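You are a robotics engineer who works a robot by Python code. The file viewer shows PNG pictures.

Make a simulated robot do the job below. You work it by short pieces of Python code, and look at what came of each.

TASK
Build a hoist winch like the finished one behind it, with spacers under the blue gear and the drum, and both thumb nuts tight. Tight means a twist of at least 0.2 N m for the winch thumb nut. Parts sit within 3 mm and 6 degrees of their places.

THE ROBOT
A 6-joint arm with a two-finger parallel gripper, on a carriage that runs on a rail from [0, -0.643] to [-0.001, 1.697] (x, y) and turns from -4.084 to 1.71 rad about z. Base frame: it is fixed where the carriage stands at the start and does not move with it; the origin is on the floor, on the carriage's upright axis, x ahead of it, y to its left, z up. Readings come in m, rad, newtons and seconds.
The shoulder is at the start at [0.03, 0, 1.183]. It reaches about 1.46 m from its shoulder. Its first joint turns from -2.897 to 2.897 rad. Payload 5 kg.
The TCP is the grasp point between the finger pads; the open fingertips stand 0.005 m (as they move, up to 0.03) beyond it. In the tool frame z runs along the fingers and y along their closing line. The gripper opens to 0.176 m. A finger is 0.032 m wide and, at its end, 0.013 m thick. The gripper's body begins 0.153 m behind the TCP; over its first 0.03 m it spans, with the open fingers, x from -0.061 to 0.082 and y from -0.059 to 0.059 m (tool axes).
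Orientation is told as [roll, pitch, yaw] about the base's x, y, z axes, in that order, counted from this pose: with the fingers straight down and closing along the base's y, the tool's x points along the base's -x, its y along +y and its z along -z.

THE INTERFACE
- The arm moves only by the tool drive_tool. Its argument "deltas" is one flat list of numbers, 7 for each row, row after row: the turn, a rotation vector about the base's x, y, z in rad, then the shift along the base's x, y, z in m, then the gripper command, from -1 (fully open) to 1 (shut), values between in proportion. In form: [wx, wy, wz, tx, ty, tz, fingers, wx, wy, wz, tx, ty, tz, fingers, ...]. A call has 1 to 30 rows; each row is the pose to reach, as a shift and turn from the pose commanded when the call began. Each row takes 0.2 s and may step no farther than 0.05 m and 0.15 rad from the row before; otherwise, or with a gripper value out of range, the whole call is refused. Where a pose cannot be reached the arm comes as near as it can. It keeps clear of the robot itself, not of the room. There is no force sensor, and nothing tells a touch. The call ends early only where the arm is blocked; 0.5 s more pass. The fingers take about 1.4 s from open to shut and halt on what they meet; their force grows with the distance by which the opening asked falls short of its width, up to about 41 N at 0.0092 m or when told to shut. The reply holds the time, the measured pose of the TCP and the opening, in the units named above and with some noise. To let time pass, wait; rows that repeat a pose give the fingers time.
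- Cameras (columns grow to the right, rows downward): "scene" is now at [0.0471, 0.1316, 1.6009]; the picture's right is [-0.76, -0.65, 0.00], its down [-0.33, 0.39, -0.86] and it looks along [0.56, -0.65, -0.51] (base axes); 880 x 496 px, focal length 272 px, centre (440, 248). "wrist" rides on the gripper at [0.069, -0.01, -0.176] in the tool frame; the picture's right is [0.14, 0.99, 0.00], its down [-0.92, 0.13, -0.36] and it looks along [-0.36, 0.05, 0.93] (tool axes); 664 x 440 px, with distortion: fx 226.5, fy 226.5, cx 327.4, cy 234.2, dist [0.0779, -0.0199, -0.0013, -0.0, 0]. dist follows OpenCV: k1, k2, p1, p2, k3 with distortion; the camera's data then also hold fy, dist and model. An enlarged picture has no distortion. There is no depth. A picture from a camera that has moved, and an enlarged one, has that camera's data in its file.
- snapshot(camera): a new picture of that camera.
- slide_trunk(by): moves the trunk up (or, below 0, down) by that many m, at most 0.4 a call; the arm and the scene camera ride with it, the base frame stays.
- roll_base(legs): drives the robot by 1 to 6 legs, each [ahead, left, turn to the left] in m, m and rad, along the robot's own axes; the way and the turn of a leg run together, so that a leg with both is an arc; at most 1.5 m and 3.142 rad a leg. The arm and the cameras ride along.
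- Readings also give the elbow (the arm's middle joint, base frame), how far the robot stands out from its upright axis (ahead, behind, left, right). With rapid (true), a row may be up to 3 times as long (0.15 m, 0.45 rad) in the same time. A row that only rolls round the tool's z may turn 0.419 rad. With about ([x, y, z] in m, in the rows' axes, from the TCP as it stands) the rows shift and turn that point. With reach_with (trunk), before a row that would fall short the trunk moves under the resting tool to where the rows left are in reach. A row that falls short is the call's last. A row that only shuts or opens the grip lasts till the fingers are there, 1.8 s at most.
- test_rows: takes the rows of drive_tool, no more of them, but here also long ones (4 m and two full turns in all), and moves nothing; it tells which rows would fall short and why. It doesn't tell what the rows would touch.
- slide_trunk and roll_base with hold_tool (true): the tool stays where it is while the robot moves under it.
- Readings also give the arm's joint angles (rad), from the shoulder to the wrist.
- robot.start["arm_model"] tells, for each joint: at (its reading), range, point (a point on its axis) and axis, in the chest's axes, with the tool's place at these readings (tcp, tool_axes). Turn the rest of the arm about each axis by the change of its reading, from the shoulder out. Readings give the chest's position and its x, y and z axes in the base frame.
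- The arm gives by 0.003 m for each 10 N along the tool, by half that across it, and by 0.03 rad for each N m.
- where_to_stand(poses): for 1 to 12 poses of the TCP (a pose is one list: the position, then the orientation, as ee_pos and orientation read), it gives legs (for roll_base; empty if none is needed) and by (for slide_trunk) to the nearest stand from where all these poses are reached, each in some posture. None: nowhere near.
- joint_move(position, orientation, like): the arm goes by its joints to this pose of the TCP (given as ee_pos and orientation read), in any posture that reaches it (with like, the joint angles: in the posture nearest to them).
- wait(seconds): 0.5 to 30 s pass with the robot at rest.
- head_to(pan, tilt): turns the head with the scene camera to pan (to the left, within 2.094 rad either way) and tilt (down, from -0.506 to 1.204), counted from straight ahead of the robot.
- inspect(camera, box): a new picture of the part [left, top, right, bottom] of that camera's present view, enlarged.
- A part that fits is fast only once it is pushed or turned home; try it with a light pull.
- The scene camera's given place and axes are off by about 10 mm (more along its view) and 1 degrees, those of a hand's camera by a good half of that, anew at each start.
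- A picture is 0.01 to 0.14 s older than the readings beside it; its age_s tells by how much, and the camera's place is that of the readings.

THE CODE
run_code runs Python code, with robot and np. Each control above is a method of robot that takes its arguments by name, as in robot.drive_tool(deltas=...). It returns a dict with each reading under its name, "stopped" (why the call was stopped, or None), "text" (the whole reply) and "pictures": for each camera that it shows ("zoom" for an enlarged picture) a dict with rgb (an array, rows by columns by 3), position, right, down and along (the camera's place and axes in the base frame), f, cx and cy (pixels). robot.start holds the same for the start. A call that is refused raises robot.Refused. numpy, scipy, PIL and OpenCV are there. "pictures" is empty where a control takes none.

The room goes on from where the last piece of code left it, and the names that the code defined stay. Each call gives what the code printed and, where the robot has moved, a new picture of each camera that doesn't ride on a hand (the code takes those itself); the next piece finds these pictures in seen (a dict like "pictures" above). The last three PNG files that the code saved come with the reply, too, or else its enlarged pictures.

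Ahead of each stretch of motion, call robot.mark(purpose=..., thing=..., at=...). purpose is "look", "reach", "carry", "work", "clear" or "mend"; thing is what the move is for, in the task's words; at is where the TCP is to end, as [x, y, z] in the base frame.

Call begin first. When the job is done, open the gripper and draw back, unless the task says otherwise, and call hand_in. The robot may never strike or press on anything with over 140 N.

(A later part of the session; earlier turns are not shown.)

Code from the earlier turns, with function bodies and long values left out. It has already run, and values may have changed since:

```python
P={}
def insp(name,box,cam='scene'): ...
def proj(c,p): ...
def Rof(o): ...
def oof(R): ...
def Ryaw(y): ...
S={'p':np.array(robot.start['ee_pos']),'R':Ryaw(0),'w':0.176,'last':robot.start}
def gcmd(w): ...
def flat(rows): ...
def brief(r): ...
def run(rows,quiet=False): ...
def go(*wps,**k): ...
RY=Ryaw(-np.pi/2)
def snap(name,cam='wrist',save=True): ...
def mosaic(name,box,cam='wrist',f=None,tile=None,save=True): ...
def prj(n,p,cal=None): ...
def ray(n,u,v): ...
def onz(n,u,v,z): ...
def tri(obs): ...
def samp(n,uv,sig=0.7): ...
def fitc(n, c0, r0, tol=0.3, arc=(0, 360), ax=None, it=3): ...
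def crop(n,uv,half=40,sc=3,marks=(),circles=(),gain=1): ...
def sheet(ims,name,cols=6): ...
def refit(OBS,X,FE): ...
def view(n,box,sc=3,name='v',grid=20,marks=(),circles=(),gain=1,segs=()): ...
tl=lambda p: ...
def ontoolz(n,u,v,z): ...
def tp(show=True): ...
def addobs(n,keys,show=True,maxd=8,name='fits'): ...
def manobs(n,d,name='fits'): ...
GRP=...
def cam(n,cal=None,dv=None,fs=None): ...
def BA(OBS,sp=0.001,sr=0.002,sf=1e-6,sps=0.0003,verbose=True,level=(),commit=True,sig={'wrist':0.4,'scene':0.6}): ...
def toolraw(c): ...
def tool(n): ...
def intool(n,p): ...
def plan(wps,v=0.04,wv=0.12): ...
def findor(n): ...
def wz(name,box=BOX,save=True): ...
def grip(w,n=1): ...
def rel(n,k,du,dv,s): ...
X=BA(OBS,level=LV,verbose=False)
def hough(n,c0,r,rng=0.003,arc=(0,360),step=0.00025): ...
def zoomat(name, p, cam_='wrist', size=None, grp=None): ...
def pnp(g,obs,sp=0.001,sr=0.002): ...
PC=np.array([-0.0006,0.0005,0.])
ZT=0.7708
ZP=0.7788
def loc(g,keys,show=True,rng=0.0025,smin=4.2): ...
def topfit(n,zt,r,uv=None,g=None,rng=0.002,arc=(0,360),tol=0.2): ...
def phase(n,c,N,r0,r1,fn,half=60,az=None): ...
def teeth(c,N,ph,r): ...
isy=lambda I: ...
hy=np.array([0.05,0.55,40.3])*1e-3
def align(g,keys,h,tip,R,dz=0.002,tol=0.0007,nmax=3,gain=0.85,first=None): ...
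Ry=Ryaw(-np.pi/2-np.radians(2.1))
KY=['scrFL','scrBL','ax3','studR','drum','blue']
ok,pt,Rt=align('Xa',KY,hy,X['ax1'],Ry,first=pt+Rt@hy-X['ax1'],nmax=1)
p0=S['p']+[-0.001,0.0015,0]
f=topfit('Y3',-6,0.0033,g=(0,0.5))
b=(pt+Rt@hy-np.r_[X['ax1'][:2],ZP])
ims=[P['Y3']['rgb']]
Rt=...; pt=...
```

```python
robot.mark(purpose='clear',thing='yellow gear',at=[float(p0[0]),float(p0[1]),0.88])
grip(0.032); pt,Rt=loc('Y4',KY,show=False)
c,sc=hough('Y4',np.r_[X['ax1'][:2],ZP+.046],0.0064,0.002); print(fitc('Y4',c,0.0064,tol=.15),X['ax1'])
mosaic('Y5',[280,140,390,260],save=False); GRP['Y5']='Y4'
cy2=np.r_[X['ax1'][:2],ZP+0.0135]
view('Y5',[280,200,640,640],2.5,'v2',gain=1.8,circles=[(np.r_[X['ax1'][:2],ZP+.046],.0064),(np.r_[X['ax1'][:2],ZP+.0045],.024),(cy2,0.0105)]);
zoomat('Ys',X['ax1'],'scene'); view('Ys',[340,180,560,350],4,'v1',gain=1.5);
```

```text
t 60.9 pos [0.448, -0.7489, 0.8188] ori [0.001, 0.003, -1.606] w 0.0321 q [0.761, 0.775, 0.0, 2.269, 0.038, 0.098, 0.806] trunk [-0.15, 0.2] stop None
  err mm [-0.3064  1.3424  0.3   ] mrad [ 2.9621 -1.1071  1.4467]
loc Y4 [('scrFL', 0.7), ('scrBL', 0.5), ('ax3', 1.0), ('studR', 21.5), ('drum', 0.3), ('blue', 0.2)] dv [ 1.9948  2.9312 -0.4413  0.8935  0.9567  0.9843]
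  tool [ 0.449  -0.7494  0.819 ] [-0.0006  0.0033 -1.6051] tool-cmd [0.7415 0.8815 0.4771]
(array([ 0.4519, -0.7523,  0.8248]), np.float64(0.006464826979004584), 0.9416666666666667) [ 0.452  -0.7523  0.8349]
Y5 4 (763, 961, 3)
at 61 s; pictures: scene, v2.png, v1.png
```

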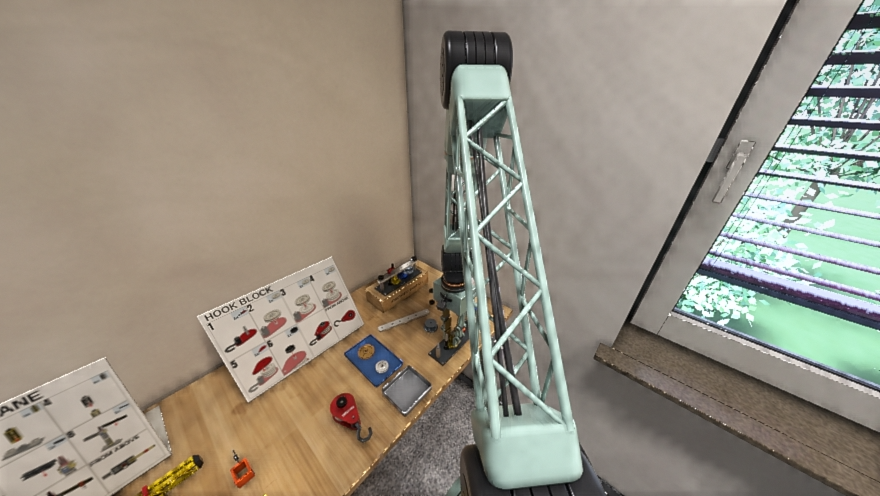

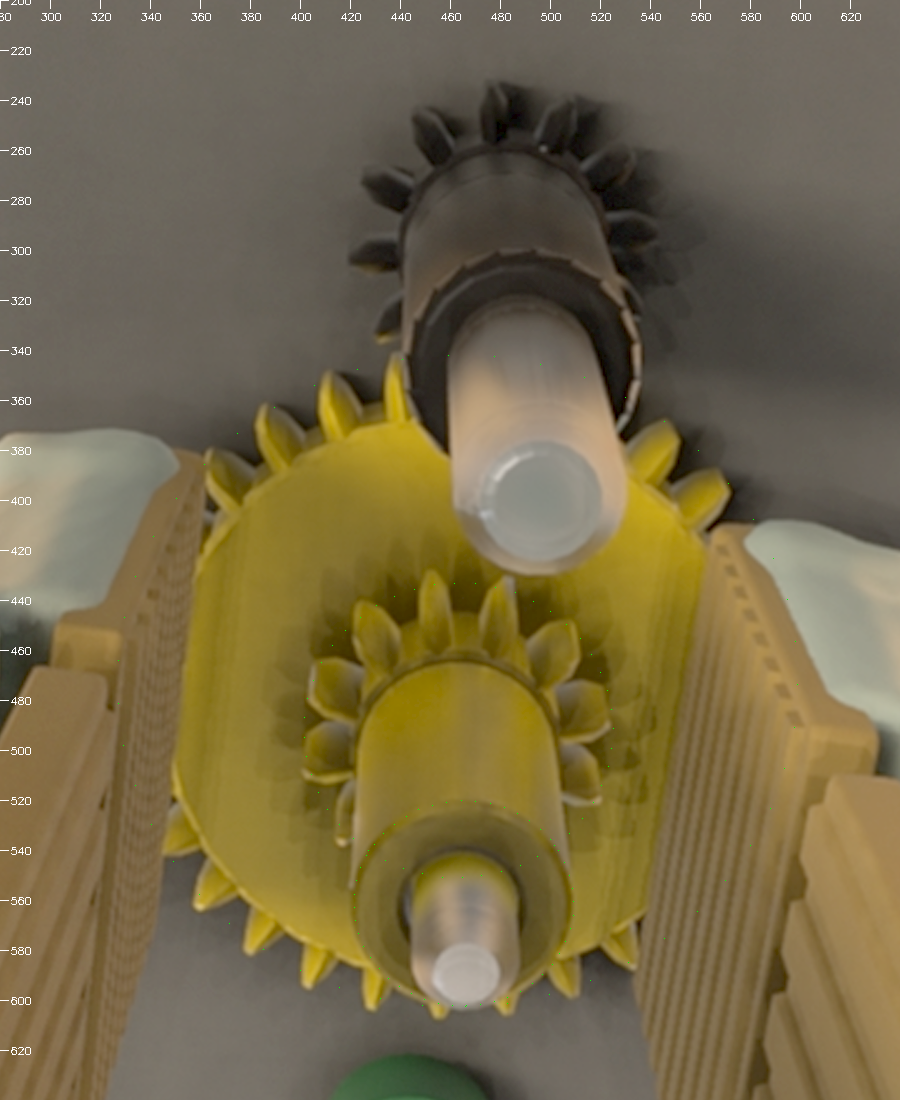

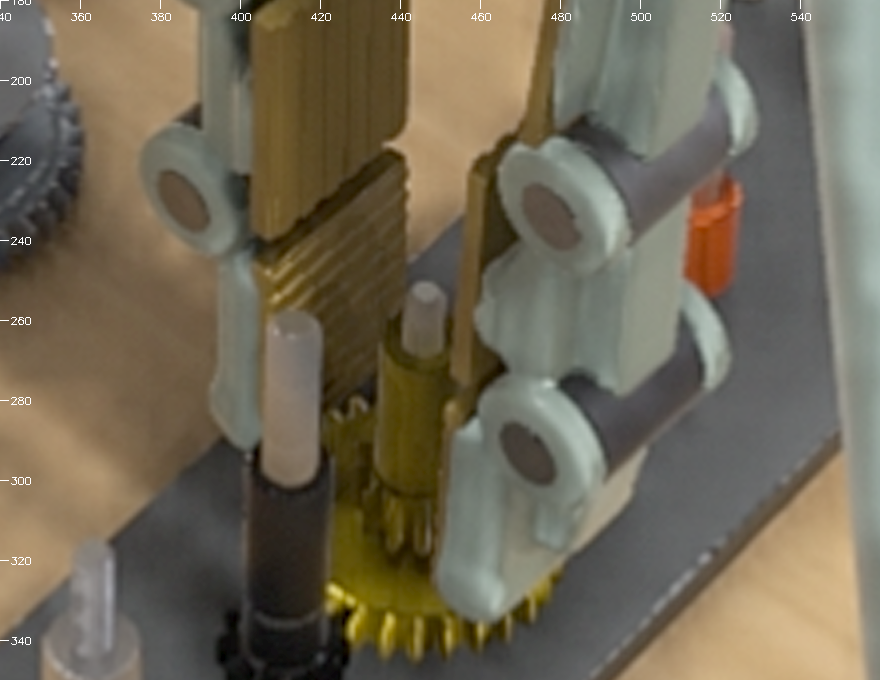

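```python
def angs(n,c,pts,mod):
    out=[]
    for u,v in pts:
        q=onz(n,u,v,c[2])-c; out.append((round(float(np.degrees(np.arctan2(q[1],q[0]))%mod),1),round(float(np.hypot(*q[:2])*1e3),1)))
    return out
print(angs('Y5',np.r_[X['ax1'][:2],ZP+0.011],[(452,428),(484,430),(424,441),(510,448),(406,464),(521,473)],30))
y=X['blue']-RY@PC
robot.mark(purpose='reach',thing='blue gear',at=[float(y[0]),float(y[1]),0.809])
p0=S['p']+[0.002,-0.002,0]
go(([p0[0],p0[1],0.845],Ry,None,0.015),([p0[0],p0[1],0.885],RY,None,0.025),([0.465,-0.80,0.895],RY,None,0.045),([y[0]-0.003,y[1]+0.02,0.872],RY,None,0.045),([y[0]-0.001,y[1]-0.0005,0.85],RY,None,0.016))
pt,Rt=loc('Z',['scrFR','scrBR','studR','blue','b5'])
mosaic('Z1',[260,130,460,300]); GRP['Z1']='Z'
cb=np.r_[X['blue'][:2],ZT+0.0045]
phb=phase('Z1',cb,36,0.026,0.028,lambda I:(I[...,2]-I[...,0])/(I.sum(-1)+10),half=42); print(phb,intool('Z',X['blue']))
u,v=prj('Z1',cb); view('Z1',[u-170,v-170,u+170,v+200],3,'v1',marks=teeth(cb,36,phb[0],0.0285),gain=1.6);
```

```text
[(16.0, 10.9), (17.2, 10.9), (14.1, 10.7), (18.1, 10.7), (11.7, 10.7), (21.6, 10.3)]
t 63.8 pos [0.4901, -0.9618, 0.8506] ori [0.001, 0.006, -1.57] w 0.0321 q [0.927, 0.838, 0.0, 1.836, 0.01, 0.471, 0.635] trunk [-0.15, 0.2] stop None
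  err mm [1.6416 0.0066 0.6   ] mrad [ 6.0004 -0.9976  0.7933]
loc Z [('scrFR', 0.4), ('scrBR', 0.5), ('studR', 0.6), ('b5', 0.2)] dv [ 3.8041  2.5125  2.1716  0.2224 -1.3829  1.1881]
  tool [ 0.4901 -0.9621  0.8508] [-0.0026  0.0085 -1.5696] tool-cmd [ 1.684  -0.2878  0.8197]
Z1 6 (1051, 1201, 3)
(np.float64(1.7934431458339448), 0.8731156192244303) [-0.1793 -0.0718 43.1993]
at 64 s; pictures: scene, fits.png, Z1.png, v1.png
```

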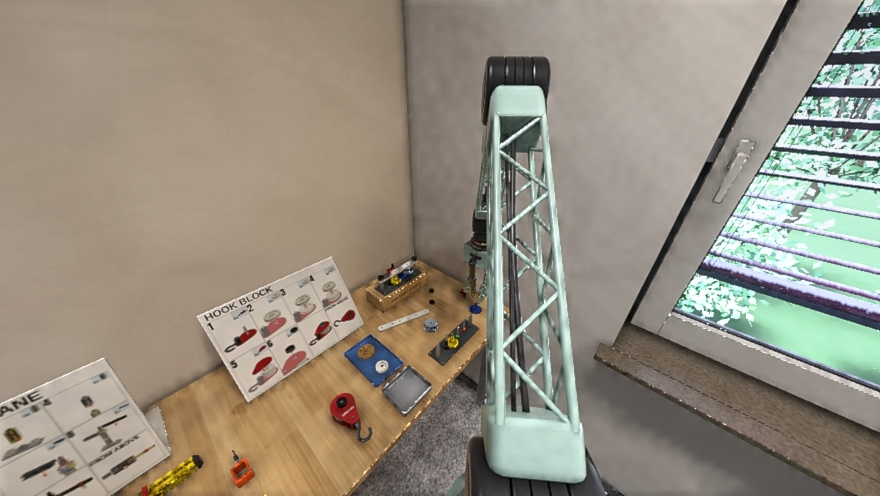

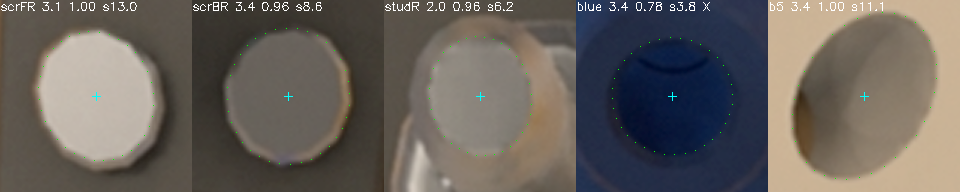

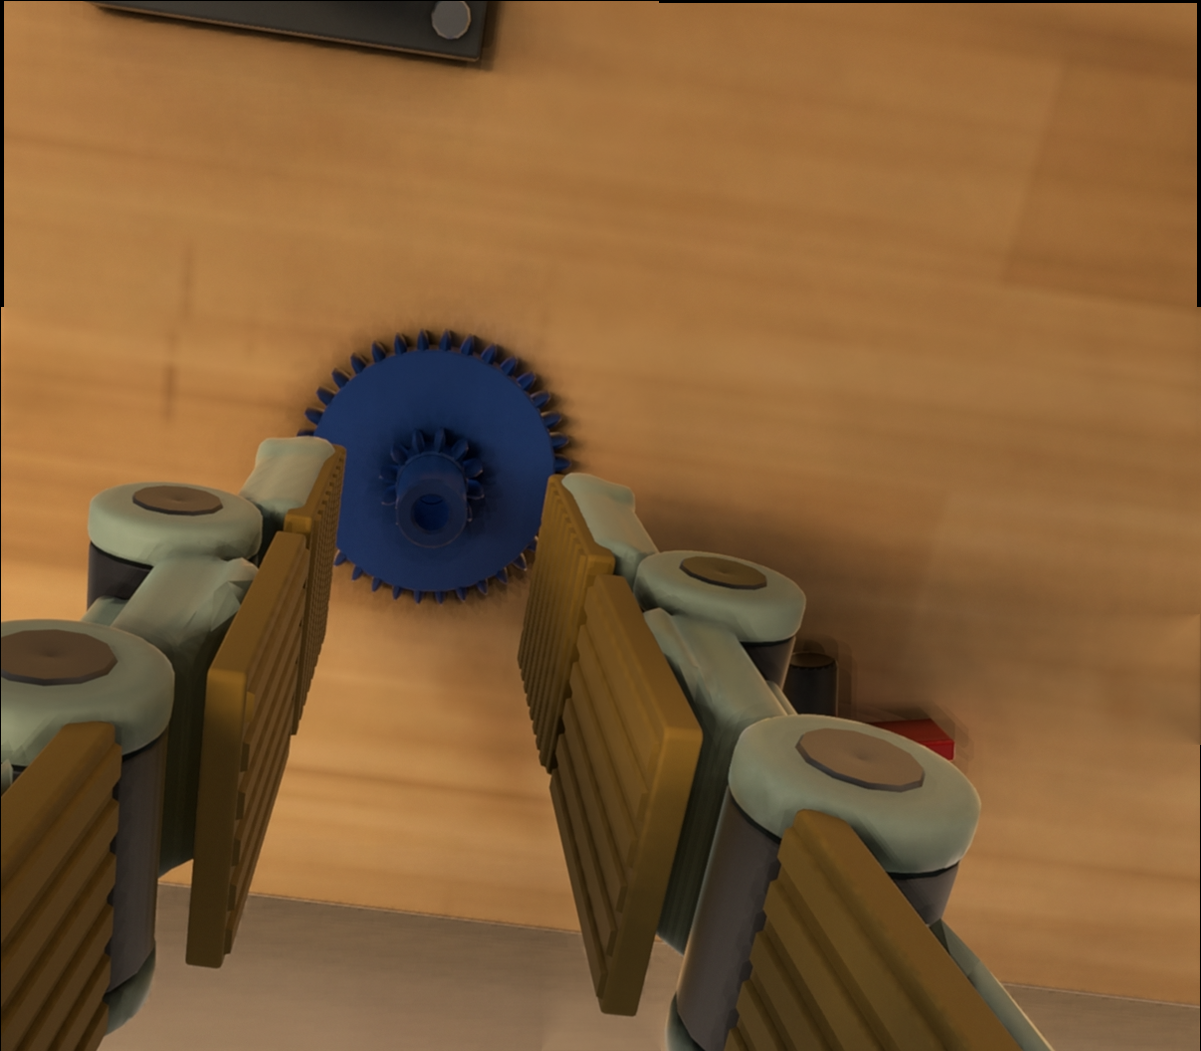

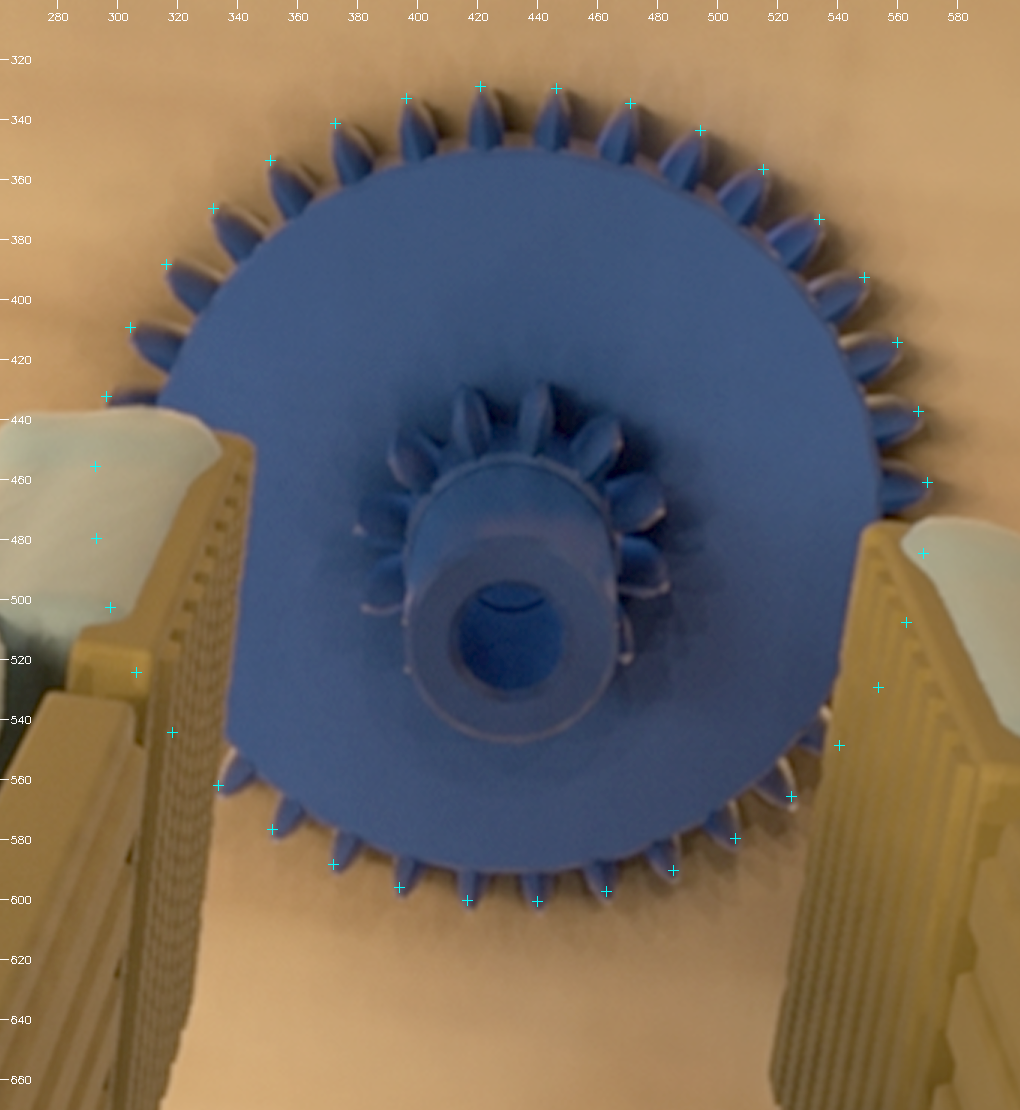

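```python
p0=S['p']+[-0.0004,0.0004,0]
go(([p0[0],p0[1],0.823],RY,None,0.014),([p0[0],p0[1],0.809],RY,None,0.007))
KB=['scrFR','scrBR','studR','b5']
pt,Rt=loc('a0',KB,show=False); yi=intool('a0',X['blue']); f=topfit('a0',yi[2],0.0064,g=yi[:2],tol=.15); print(yi,f[:3])
ims=[P['a0']['rgb']]
if abs(f[0][1]-0.5)<2.2 and abs(f[0][0])<3.5 and f[2]>0.6:
    grip(0.0065); pt,Rt=loc('a1',KB,show=False); ims.append(P['a1']['rgb']); yi=intool('a1',X['blue'])
    print(yi,topfit('a1',yi[2],0.0033,g=(yi[0],0.5))[:3],topfit('a1',yi[2],0.0064,g=(yi[0],0.5),tol=.12)[:3])
sheet([(255*(i/255.)**0.6).astype(np.uint8) for i in ims],'v1')
```

```text
t 65.1 pos [0.4897, -0.9621, 0.8121] ori [0.002, 0.002, -1.571] w 0.0321 q [0.925, 0.888, 0.0, 1.84, 0.007, 0.414, 0.639] trunk [-0.15, 0.2] stop None
  err mm [ 1.6416 -0.6934  3.1   ] mrad [ 1.9998 -2.0002 -0.2057]
loc a0 [('scrFR', 1.0), ('scrBR', 1.2), ('studR', 0.7), ('b5', 0.2)] dv [ 4.6019  6.3899  0.5932  1.3476 -2.3837  0.868 ]
  tool [ 0.4903 -0.9618  0.8125] [-0.006   0.0057 -1.5697] tool-cmd [ 2.2184 -0.3775  3.4688]
[-0.15   -0.2894  4.8491] (array([-0.5047,  0.1214,  4.8446]), np.float64(0.006512877947769642), 0.9666666666666667)
t 65.9 pos [0.4896, -0.962, 0.8122] ori [0.002, 0.002, -1.571] w 0.0128 q [0.925, 0.888, 0.0, 1.84, 0.007, 0.414, 0.641] trunk [-0.15, 0.2] stop None
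  err mm [ 1.5416 -0.5934  3.2   ] mrad [ 1.9998 -2.0002 -0.2057]
loc a1 [('scrFR', 1.1), ('scrBR', 0.8), ('studR', 0.3), ('b5', 0.2)] dv [ 1.7794  3.332   0.3154  0.6692 -1.8288  0.1536]
  tool [ 0.49   -0.9616  0.8121] [-0.0031  0.0029 -1.57  ] tool-cmd [ 1.9207 -0.2323  3.0528]
[-0.2803 -0.007   4.4313] (array([-0.8241,  0.285 ,  4.4304]), np.float64(0.0036004224689863648), 0.7666666666666667) (array([-0.39  ,  0.5969,  4.4306]), np.float64(0.00636514680284647), 1.0)
at 66 s; pictures: scene, v1.png
```

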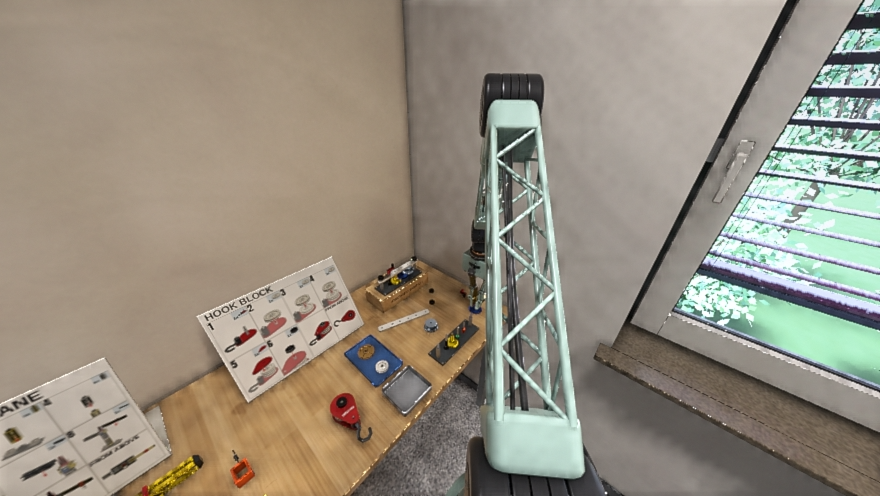

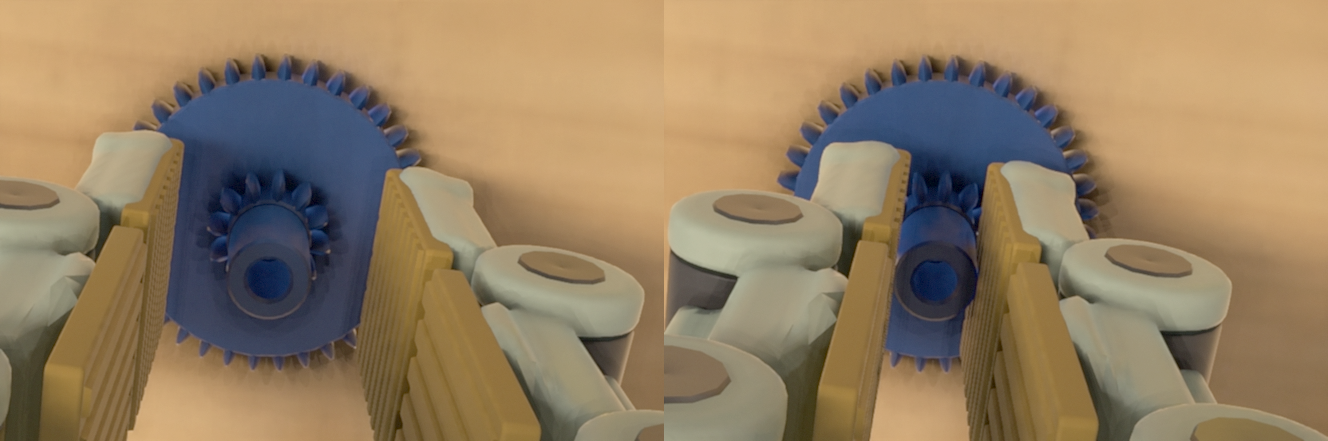

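```python
hb=np.array([-0.4,0.55,41.4])*1e-3
Rb=Ryaw(-np.pi/2-np.radians(2.3))
t=X['ax2']-Rb@(hb*[1,1,0])+[-0.002,0.0005,0]
robot.mark(purpose='carry',thing='blue gear',at=[float(t[0]),float(t[1]),0.829])
go((S['p']+[0,0,0.025],RY,None,0.015),([0.488,-0.945,0.882],Rb,None,0.045),([0.478,-0.89,0.905],Rb,None,0.045),([t[0]+0.004,t[1]-0.015,0.903],Rb,None,0.045),([t[0],t[1],0.895],Rb,None,0.02),([t[0],t[1],0.880],Rb,None,0.008))
KY=['scrFL','scrBL','studR','drum','b2','b3']
pt,Rt=loc('b0',KY+['ax1'])
print(topfit('b0',4.4,0.0064,g=(-.4,0.5),tol=.12)[:3],'bottom-tip',(pt+Rt@hb-X['ax2'])*1e3)
mosaic('b1v',[280,130,390,260],save=False); GRP['b1v']='b0'
cg=pt+Rt@(hb-[0,0,0.0045]); ph=phase('b1v',cg,36,0.026,0.028,lambda I:(I[...,2]-I[...,0])/(I.sum(-1)+10),half=42); print(ph)
u,v=prj('b1v',cg); view('b1v',[u-190,v-300,u+190,v+130],2.5,'v1',marks=teeth(cg,36,ph[0],0.0285)+teeth(cy2,12,16.3,0.0105),gain=1.6);
```

```text
t 68.8 pos [0.4509, -0.787, 0.8802] ori [0.0, 0.001, -1.607] w 0.0128 q [0.803, 0.684, 0.0, 2.208, 0.003, 0.25, 0.798] trunk [-0.15, 0.2] stop None
  err mm [1.3874 0.4163 0.2   ] mrad [ 0.9993 -0.0382  3.9389]
loc b0 [('scrFL', 0.3), ('scrBL', 0.6), ('studR', 1.0), ('drum', 0.3), ('b2', 0.1), ('b3', 0.4), ('ax1', 3.4)] dv [-2.3844  1.93   -1.5486  1.1044  0.3194  1.2354]
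  tool [ 0.4506 -0.7864  0.8808] [-0.0019 -0.0016 -1.6063] tool-cmd [1.1145 1.0604 0.8219]
(array([-0.4754,  0.555 ,  4.4   ]), np.float64(0.00640980128221562), 1.0) bottom-tip [-0.9627  1.4995  4.5163]
b1v 4 (789, 961, 3)
(np.float64(0.027177370348972104), 0.7666475887094867)
at 69 s; pictures: scene, fits.png, v1.png
```

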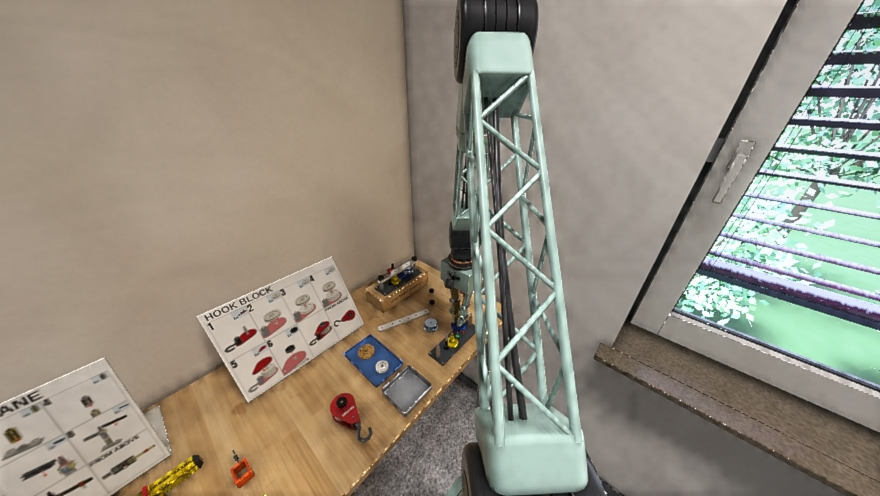

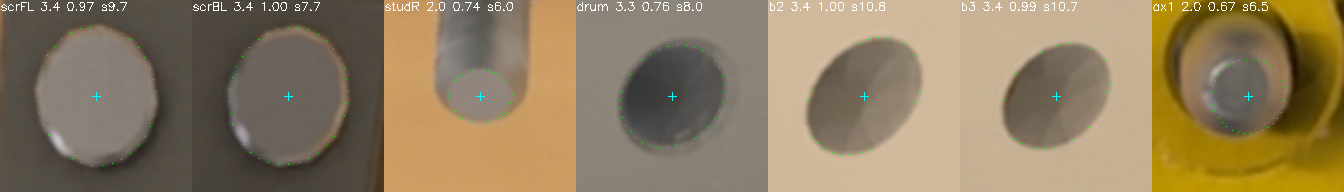

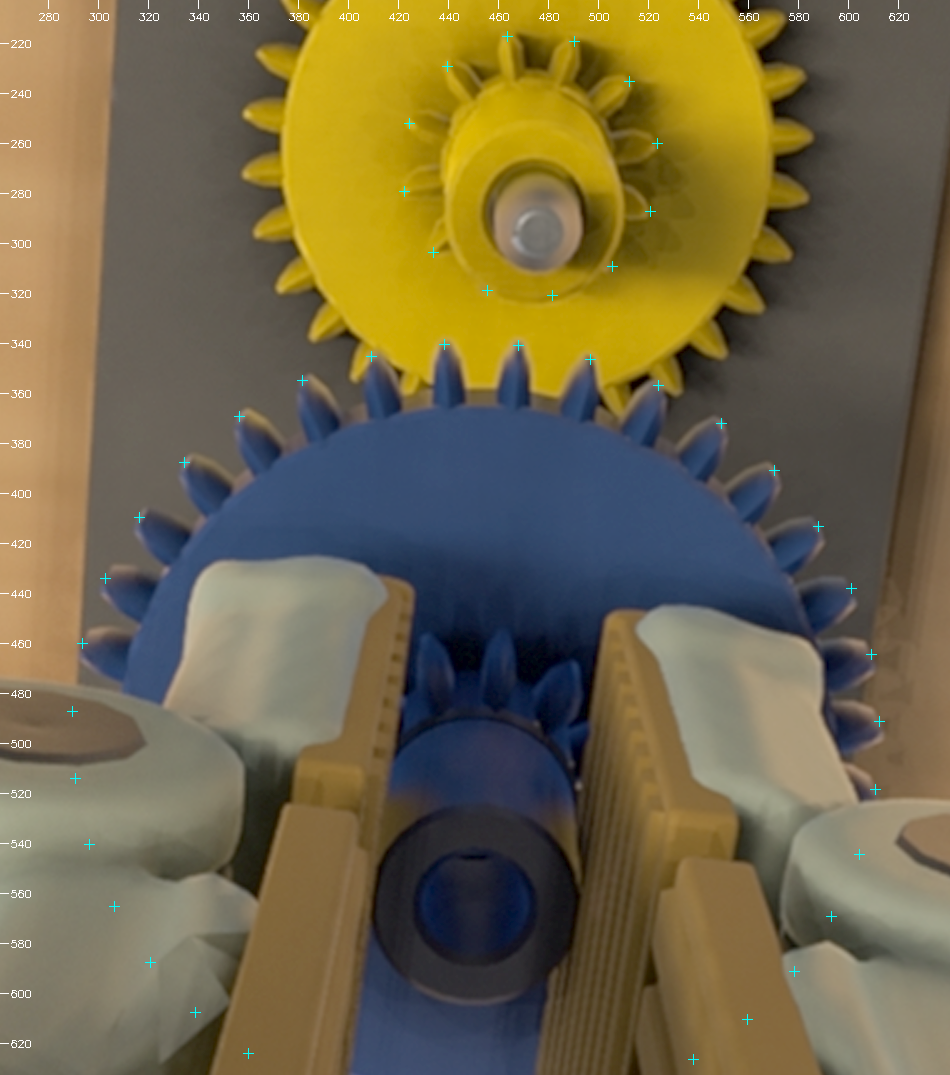

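```python
ok,pt,Rt=align('c',KY,hb,X['ax2'],Rb,first=pt+Rt@hb-X['ax2'],nmax=1,tol=0.0011,gain=0.8)
if ok:
    e=pt+Rt@hb-X['ax2']; p0=S['p']-[0.4*e[0],0.4*e[1],0]
    go(([p0[0],p0[1],0.869],Rb,None,0.004),([p0[0],p0[1],0.846],Rb,None,0.008))
    pt,Rt=loc('d',KY,show=False); f=topfit('d',4.4,0.0064,g=(-.4,0.5),tol=.12); print(f[:3],'bottom-tip',(pt+Rt@hb-X['ax2'])*1e3)
    view('d',[100,0,450,400],2.5,'v1',gain=1.7)
```

```text
t 69.5 pos [0.4511, -0.7889, 0.8785] ori [0.0, 0.001, -1.607] w 0.0128 q [0.805, 0.688, 0.0, 2.204, 0.007, 0.25, 0.794] trunk [-0.15, 0.2] stop None
  err mm [ 0.8172 -0.2842  1.0163] mrad [ 0.9993 -0.0382  3.9389]
loc c0 [('scrFL', 0.3), ('scrBL', 0.1), ('studR', 0.1), ('drum', 0.4), ('b2', 0.0), ('b3', 0.3)] dv [-0.2001  2.1996  0.8379  0.0453  0.3085 -0.3697]
  tool [ 0.4511 -0.7887  0.8781] [-0.0027  0.0018 -1.6051] tool-cmd [ 0.8146 -0.05    0.6085]
  offset mm [-0.524  -0.6698  1.7849]
t 71.2 pos [0.4501, -0.7891, 0.8476] ori [0.0, 0.001, -1.607] w 0.0128 q [0.803, 0.738, 0.0, 2.206, 0.005, 0.197, 0.798] trunk [-0.15, 0.2] stop None
  err mm [-0.3924 -0.7521  1.6   ] mrad [ 0.9993 -0.0382  3.9389]
loc d [('scrFL', 0.2), ('scrBL', 0.4), ('studR', 0.3), ('drum', 0.4), ('b2', 0.1), ('b3', 0.1)] dv [ 2.9365  1.937   0.1553  0.9762  0.4653 -0.1793]
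  tool [ 0.4517 -0.7881  0.8473] [-0.0031  0.0015 -1.6052] tool-cmd [1.1624 0.2914 1.3198]
(array([-0.4954,  0.5571,  4.3997]), np.float64(0.0064150956007056415), 1.0) bottom-tip [  0.0179  -0.0709 -28.9876]
at 71 s; pictures: scene, v1.png
```

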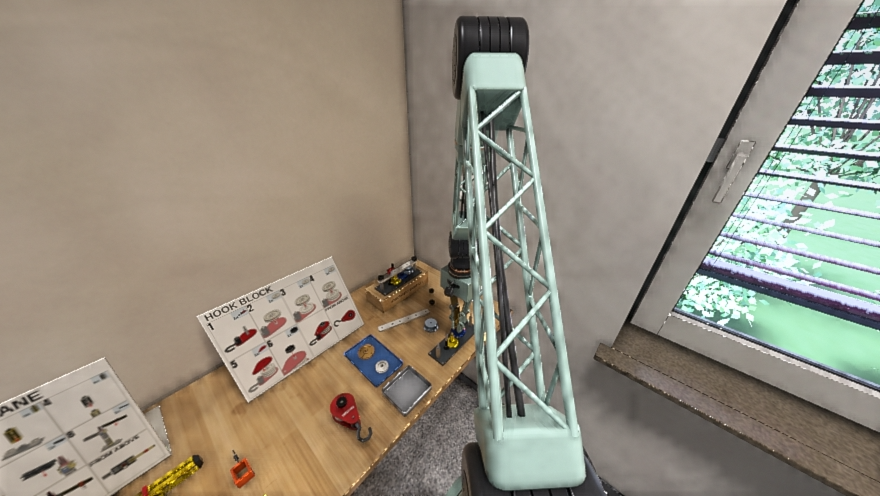

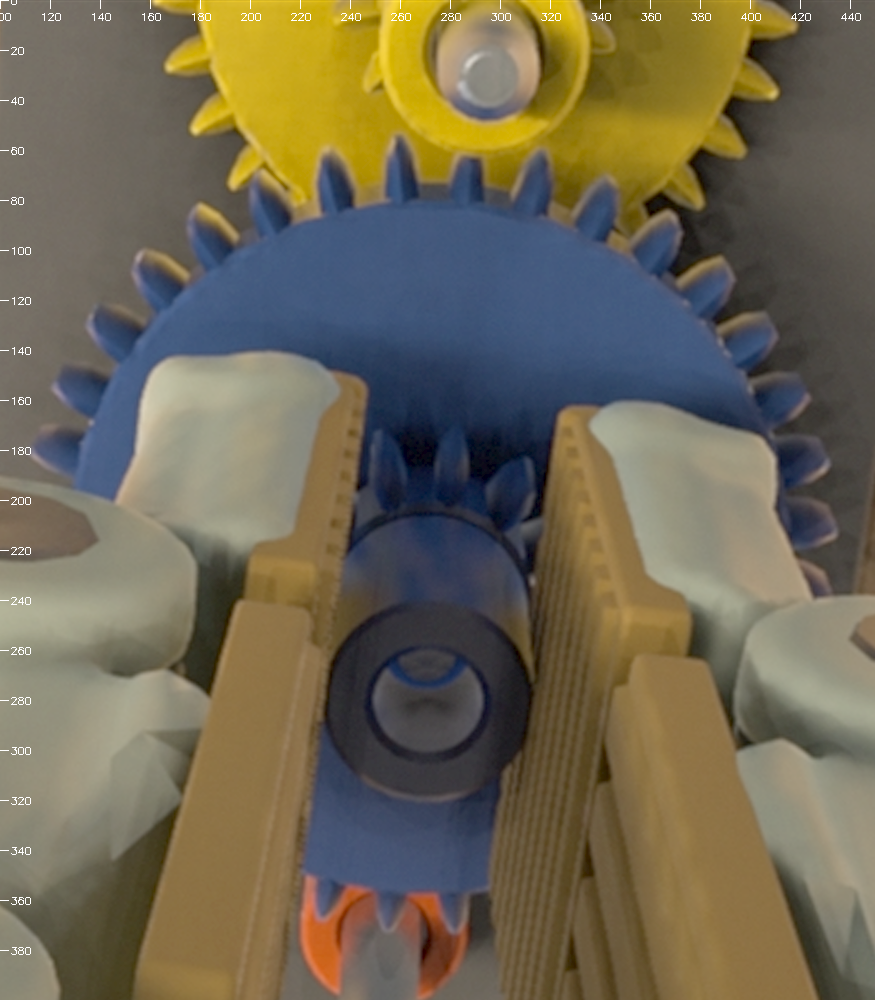

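```python
go(([p0[0],p0[1],0.838],Rb,None,0.008),([p0[0],p0[1],0.828],Rb,None,0.004))
pt,Rt=loc('e',KY,show=False); f=topfit('e',4.4,0.0064,g=(-.4,0.5),tol=.12); b=(pt+Rt@hb-np.r_[X['ax2'][:2],ZP+0.009]); print(f[:3],'bottom',b*1e3)
if b[2]<0.002:
    robot.mark(purpose='clear',thing='blue gear',at=[float(p0[0]),float(p0[1]),0.88])
    grip(0.032); pt,Rt=loc('e2',KY,show=False)
    c,sc=hough('e2',np.r_[X['ax2'][:2],ZP+.046],0.0064,0.002); print(fitc('e2',c,0.0064,tol=.15),X['ax2'])
    mosaic('e3',[280,140,390,260],save=False); GRP['e3']='e2'; cb2=np.r_[X['ax2'][:2],ZP+0.0225]
    view('e3',[280,200,640,640],2.5,'v2',gain=1.8,circles=[(np.r_[X['ax2'][:2],ZP+.046],.0064),(np.r_[X['ax2'][:2],ZP+.0135],.0285),(cb2,0.0105)]);
zoomat('es',X['ax2'],'scene'); view('es',[320,180,540,380],4,'v1',gain=1.5);
```

```text
t 72.2 pos [0.4519, -0.7888, 0.8306] ori [0.002, 0.003, -1.605] w 0.0128 q [0.805, 0.766, 0.0, 2.208, 0.021, 0.169, 0.778] trunk [-0.15, 0.2] stop None
  err mm [ 1.4076 -0.4521  2.6   ] mrad [ 2.9236 -2.1101  5.9359]
loc e [('scrFL', 0.1), ('scrBL', 0.5), ('studR', 0.2), ('drum', 0.4), ('b2', 0.1), ('b3', 0.1)] dv [ 0.9068  1.9703 -1.4011  1.2092  0.6127  0.7353]
  tool [ 0.4513 -0.7882  0.831 ] [-0.0002  0.0038 -1.6047] tool-cmd [0.7757 0.1411 2.9857]
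(array([-0.4328,  0.5664,  4.3999]), np.float64(0.006383525110011264), 1.0) bottom [-0.2436 -0.1283  1.7844]
t 73.0 pos [0.45, -0.7892, 0.829] ori [0.002, 0.003, -1.613] w 0.032 q [0.806, 0.768, 0.0, 2.208, 0.023, 0.168, 0.784] trunk [-0.15, 0.2] stop None
  err mm [-0.4924 -0.8521  1.    ] mrad [ 2.9151 -2.1218 -2.0641]
loc e2 [('scrFL', 0.2), ('scrBL', 0.5), ('studR', 0.2), ('drum', 0.6), ('b2', 0.0), ('b3', 0.1)] dv [ 1.1939  0.7708 -0.2619  1.0536 -0.3532  0.4953]
  tool [ 0.4502 -0.7891  0.8296] [ 0.0008  0.0034 -1.614 ] tool-cmd [-0.2664 -0.7646  1.5821]
(array([ 0.4518, -0.7884,  0.8248]), np.float64(0.005993962146071097), 0.8083333333333333) [ 0.452  -0.7883  0.8349]
e3 4 (763, 961, 3)
at 73 s; pictures: scene, v2.png, v1.png
```

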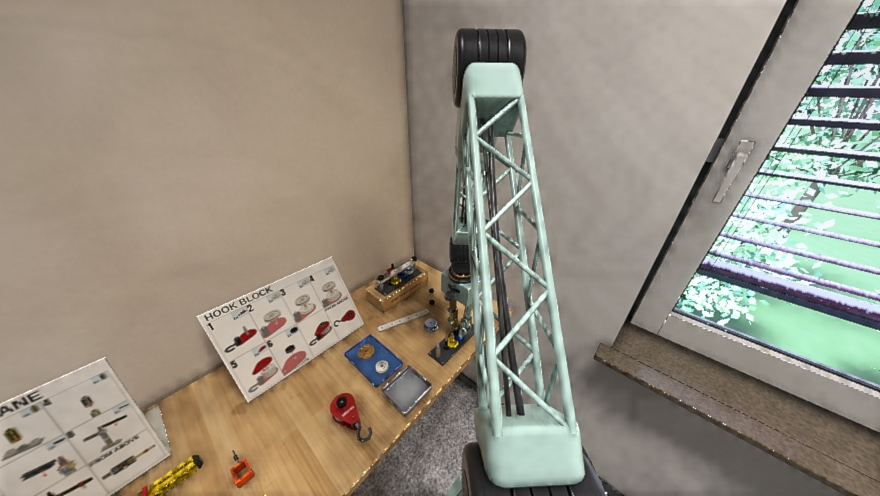

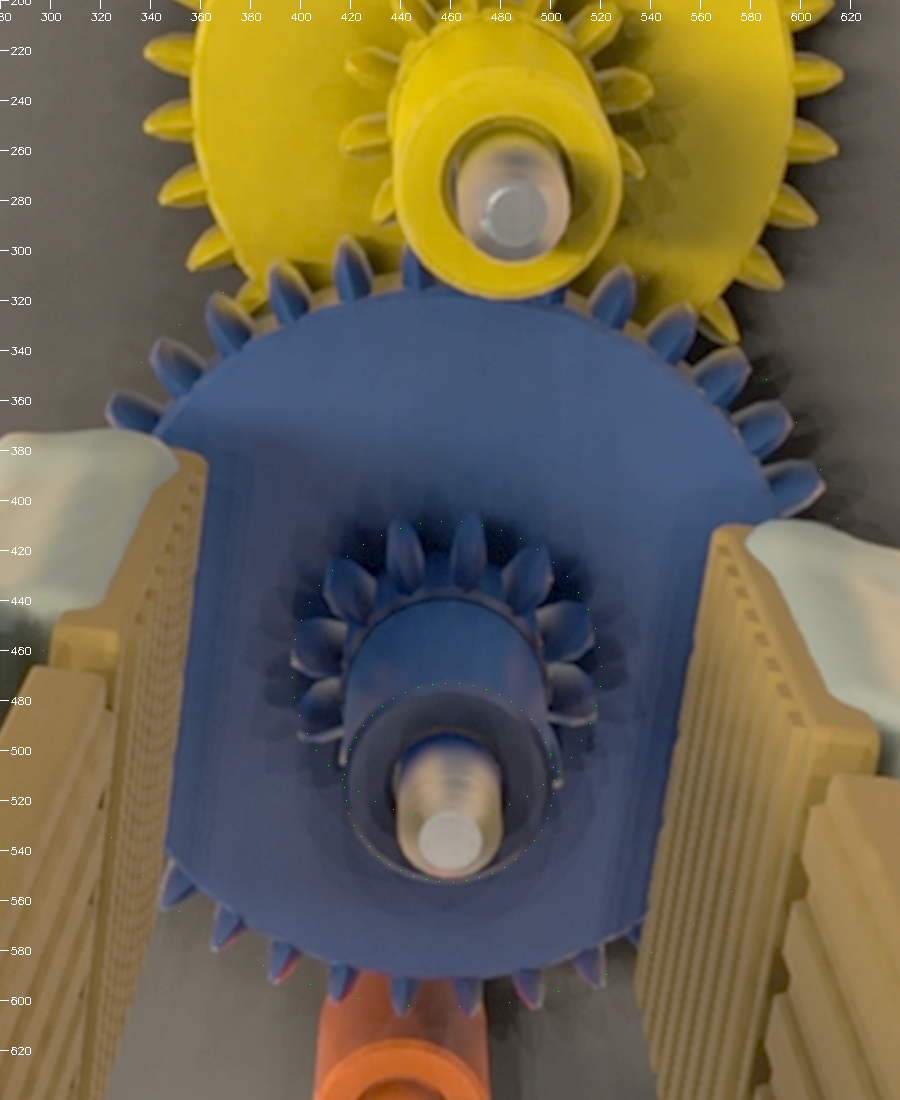

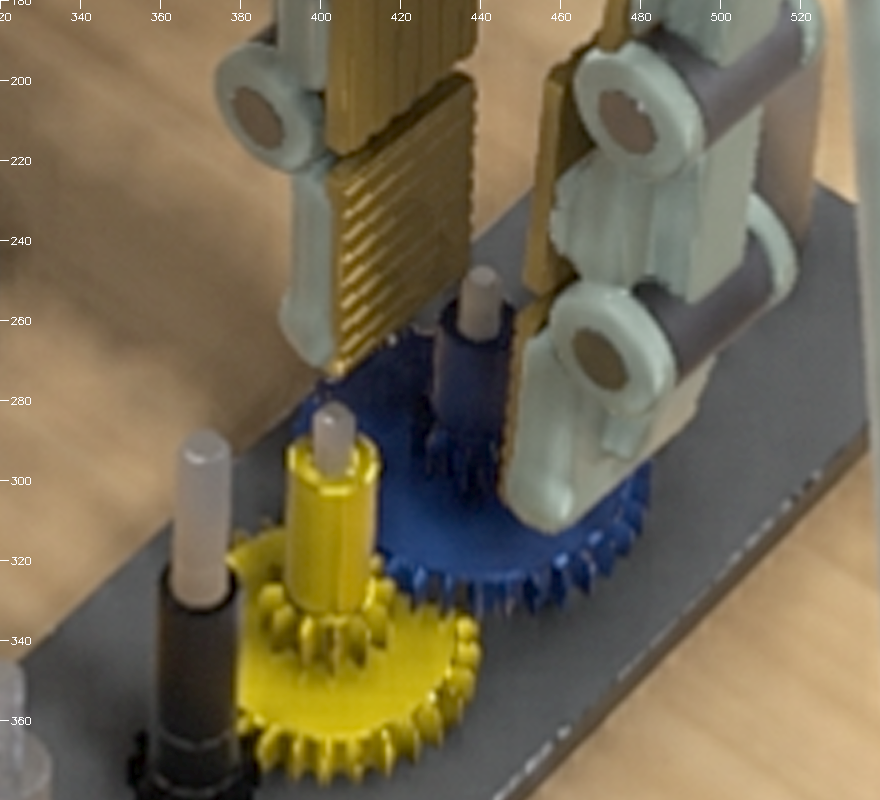

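```python
print(angs('e3',np.r_[X['ax2'][:2],ZP+0.020],[(438,407),(469,405),(412,423),(498,419)],30), angs('e3',np.r_[X['ax2'][:2],ZP+0.025],[(397,466),(516,459),(399,494),(518,487)],30))
y=X['drum']-RY@PC
robot.mark(purpose='reach',thing='drum',at=[float(y[0]),float(y[1]),0.803])
p0=S['p']+[0.001,0,0]
go(([p0[0],p0[1],0.848],Rb,None,0.02),([p0[0],p0[1],0.872],RY,None,0.025),([0.49,-0.779,0.878],RY,0.064,0.04),([y[0]-0.015,y[1]-0.003,0.862],RY,None,0.04),([y[0]-0.0015,y[1],0.84],RY,None,0.015))
KD=['scrFL','scrBL','studL','drum','b0','b1','b2','scrBR']
pt,Rt=loc('f',KD)
mosaic('f1',[260,130,420,280],save=False); GRP['f1']='f'
cd=np.r_[X['drum'][:2],ZT+0.0045]
isg=lambda I:(I[...,2]-I[...,0])/(I.sum(-1)+10)
phd=phase('f1',cd,36,0.026,0.028,isg,half=50); print(phd,intool('f',X['drum']),fitc('f1',X['drum'],0.023,tol=0.1))
u,v=prj('f1',cd); view('f1',[u-220,v-180,u+220,v+230],2.5,'v1',marks=teeth(cd,36,phd[0],0.0285),gain=1.4);
```

```text
[(24.3, 10.7), (25.7, 10.6), (22.4, 10.8), (25.5, 10.4)] [(28.6, 10.4), (19.6, 9.9), (25.5, 10.7), (21.6, 10.3)]
t 75.3 pos [0.5639, -0.76, 0.8423] ori [0.0, 0.002, -1.575] w 0.0641 q [0.651, 0.785, 0.0, 2.059, 0.003, 0.298, 0.92] trunk [-0.15, 0.2] stop None
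  err mm [0.1203 0.5459 2.3   ] mrad [ 2.     -0.0042 -4.2037]
loc f [('scrFL', 0.9), ('scrBL', 1.5), ('studL', 1.0), ('b0', 0.2), ('b1', 0.1), ('b2', 0.2), ('scrBR', 0.5)] dv [-1.8185 -0.1344 -1.2872  0.6081 -0.7405  1.0035]
  tool [ 0.5647 -0.7596  0.8415] [-0.0018 -0.0007 -1.5742] tool-cmd [0.8931 0.931  1.532 ]
f1 6 (978, 1095, 3)
(np.float64(-3.9576819741974223), 0.9656134789357488) [-1.4961  1.1891 42.6975] (array([ 0.5657, -0.761 ,  0.7988]), np.float64(0.023003299428269047), 1.0)
at 75 s; pictures: scene, fits.png, v1.png
```

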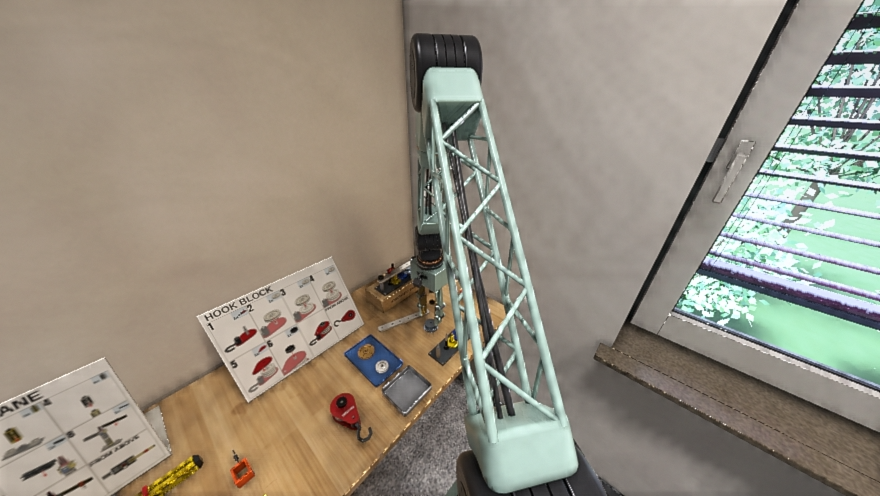

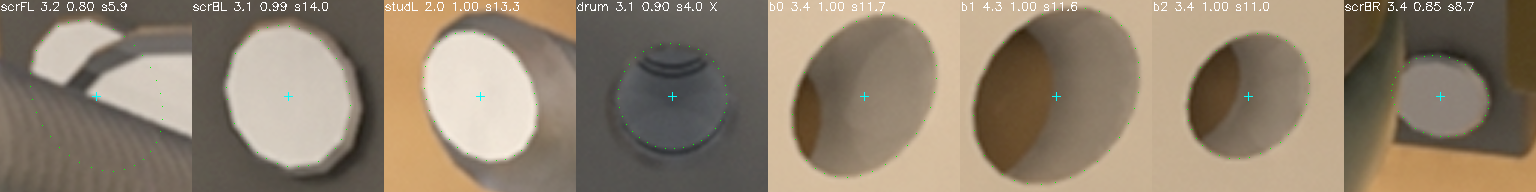

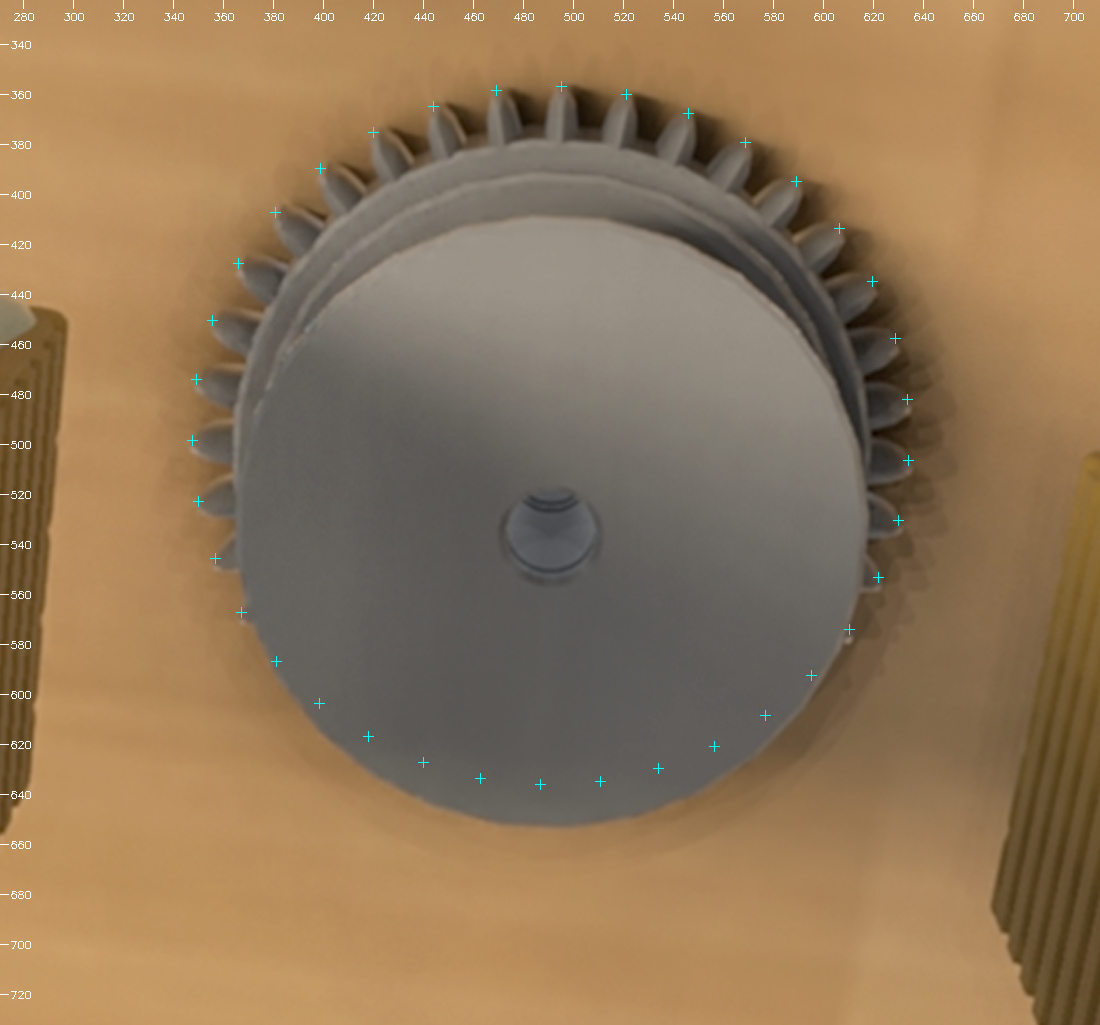

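```python
p0=S['p']+[0.0003,-0.0008,0]
go(([p0[0],p0[1],0.816],RY,None,0.012),([p0[0],p0[1],0.802],RY,None,0.007))
KD=['scrBL','studL','b0','b1','b2']
pt,Rt=loc('g0',KD,show=False); yi=intool('g0',X['drum']); f=topfit('g0',yi[2],0.023,g=yi[:2],tol=.08); print(yi,f[:3])
ims=[P['g0']['rgb']]
if abs(f[0][1]-0.5)<2.5 and abs(f[0][0])<3.5 and f[2]>0.6:
    grip(0.039); pt,Rt=loc('g1',KD,show=False); ims.append(P['g1']['rgb']); yi=intool('g1',X['drum'])
    print(yi,topfit('g1',yi[2],0.0033,g=(yi[0],0.5))[:3],topfit('g1',yi[2],0.023,g=(yi[0],0.5),tol=.06)[:3])
sheet([(255*(i/255.)**0.7).astype(np.uint8) for i in ims],'v1')
```

```text
t 76.7 pos [0.5642, -0.763, 0.8026] ori [0.005, 0.001, -1.575] w 0.0641 q [0.656, 0.845, 0.0, 2.053, 0.014, 0.243, 0.906] trunk [-0.15, 0.2] stop None
  err mm [ 0.1203 -1.6541  0.6   ] mrad [ 0.9895 -5.0021 -4.2062]
loc g0 [('scrBL', 2.7), ('studL', 0.2), ('b0', 0.0), ('b1', 0.2), ('b2', 0.3)] dv [-0.9614 -0.0011 -1.8295  0.1033 -0.6306  0.6428]
  tool [ 0.5647 -0.7628  0.8026] [ 0.0024 -0.0008 -1.5742] tool-cmd [ 0.623  -1.4687  0.6196]
[1.6753 1.0623 3.7873] (array([1.712 , 1.0629, 3.7873]), np.float64(0.02295351396450884), 1.0)
t 77.4 pos [0.5657, -0.7626, 0.8027] ori [0.004, 0.001, -1.567] w 0.0449 q [0.654, 0.843, 0.0, 2.053, 0.014, 0.243, 0.897] trunk [-0.15, 0.2] stop None
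  err mm [ 1.6203 -1.2541  0.7   ] mrad [ 1.0076 -3.9981  3.7943]
loc g1 [('scrBL', 2.5), ('studL', 0.2), ('b0', 0.2), ('b1', 0.1), ('b2', 0.3)] dv [ 0.3634  0.1913  0.246  -1.1602 -0.1086  1.2577]
  tool [ 0.5651 -0.7624  0.8029] [ 0.0021 -0.0007 -1.5653] tool-cmd [ 1.0126 -1.051   0.9368]
[1.2501 0.6858 4.1039] (array([1.5891, 0.4536, 4.1035]), np.float64(0.003012071128825344), 0.85) (array([1.2588, 0.4869, 4.1038]), np.float64(0.02297175085221474), 1.0)
at 77 s; pictures: scene, v1.png
```

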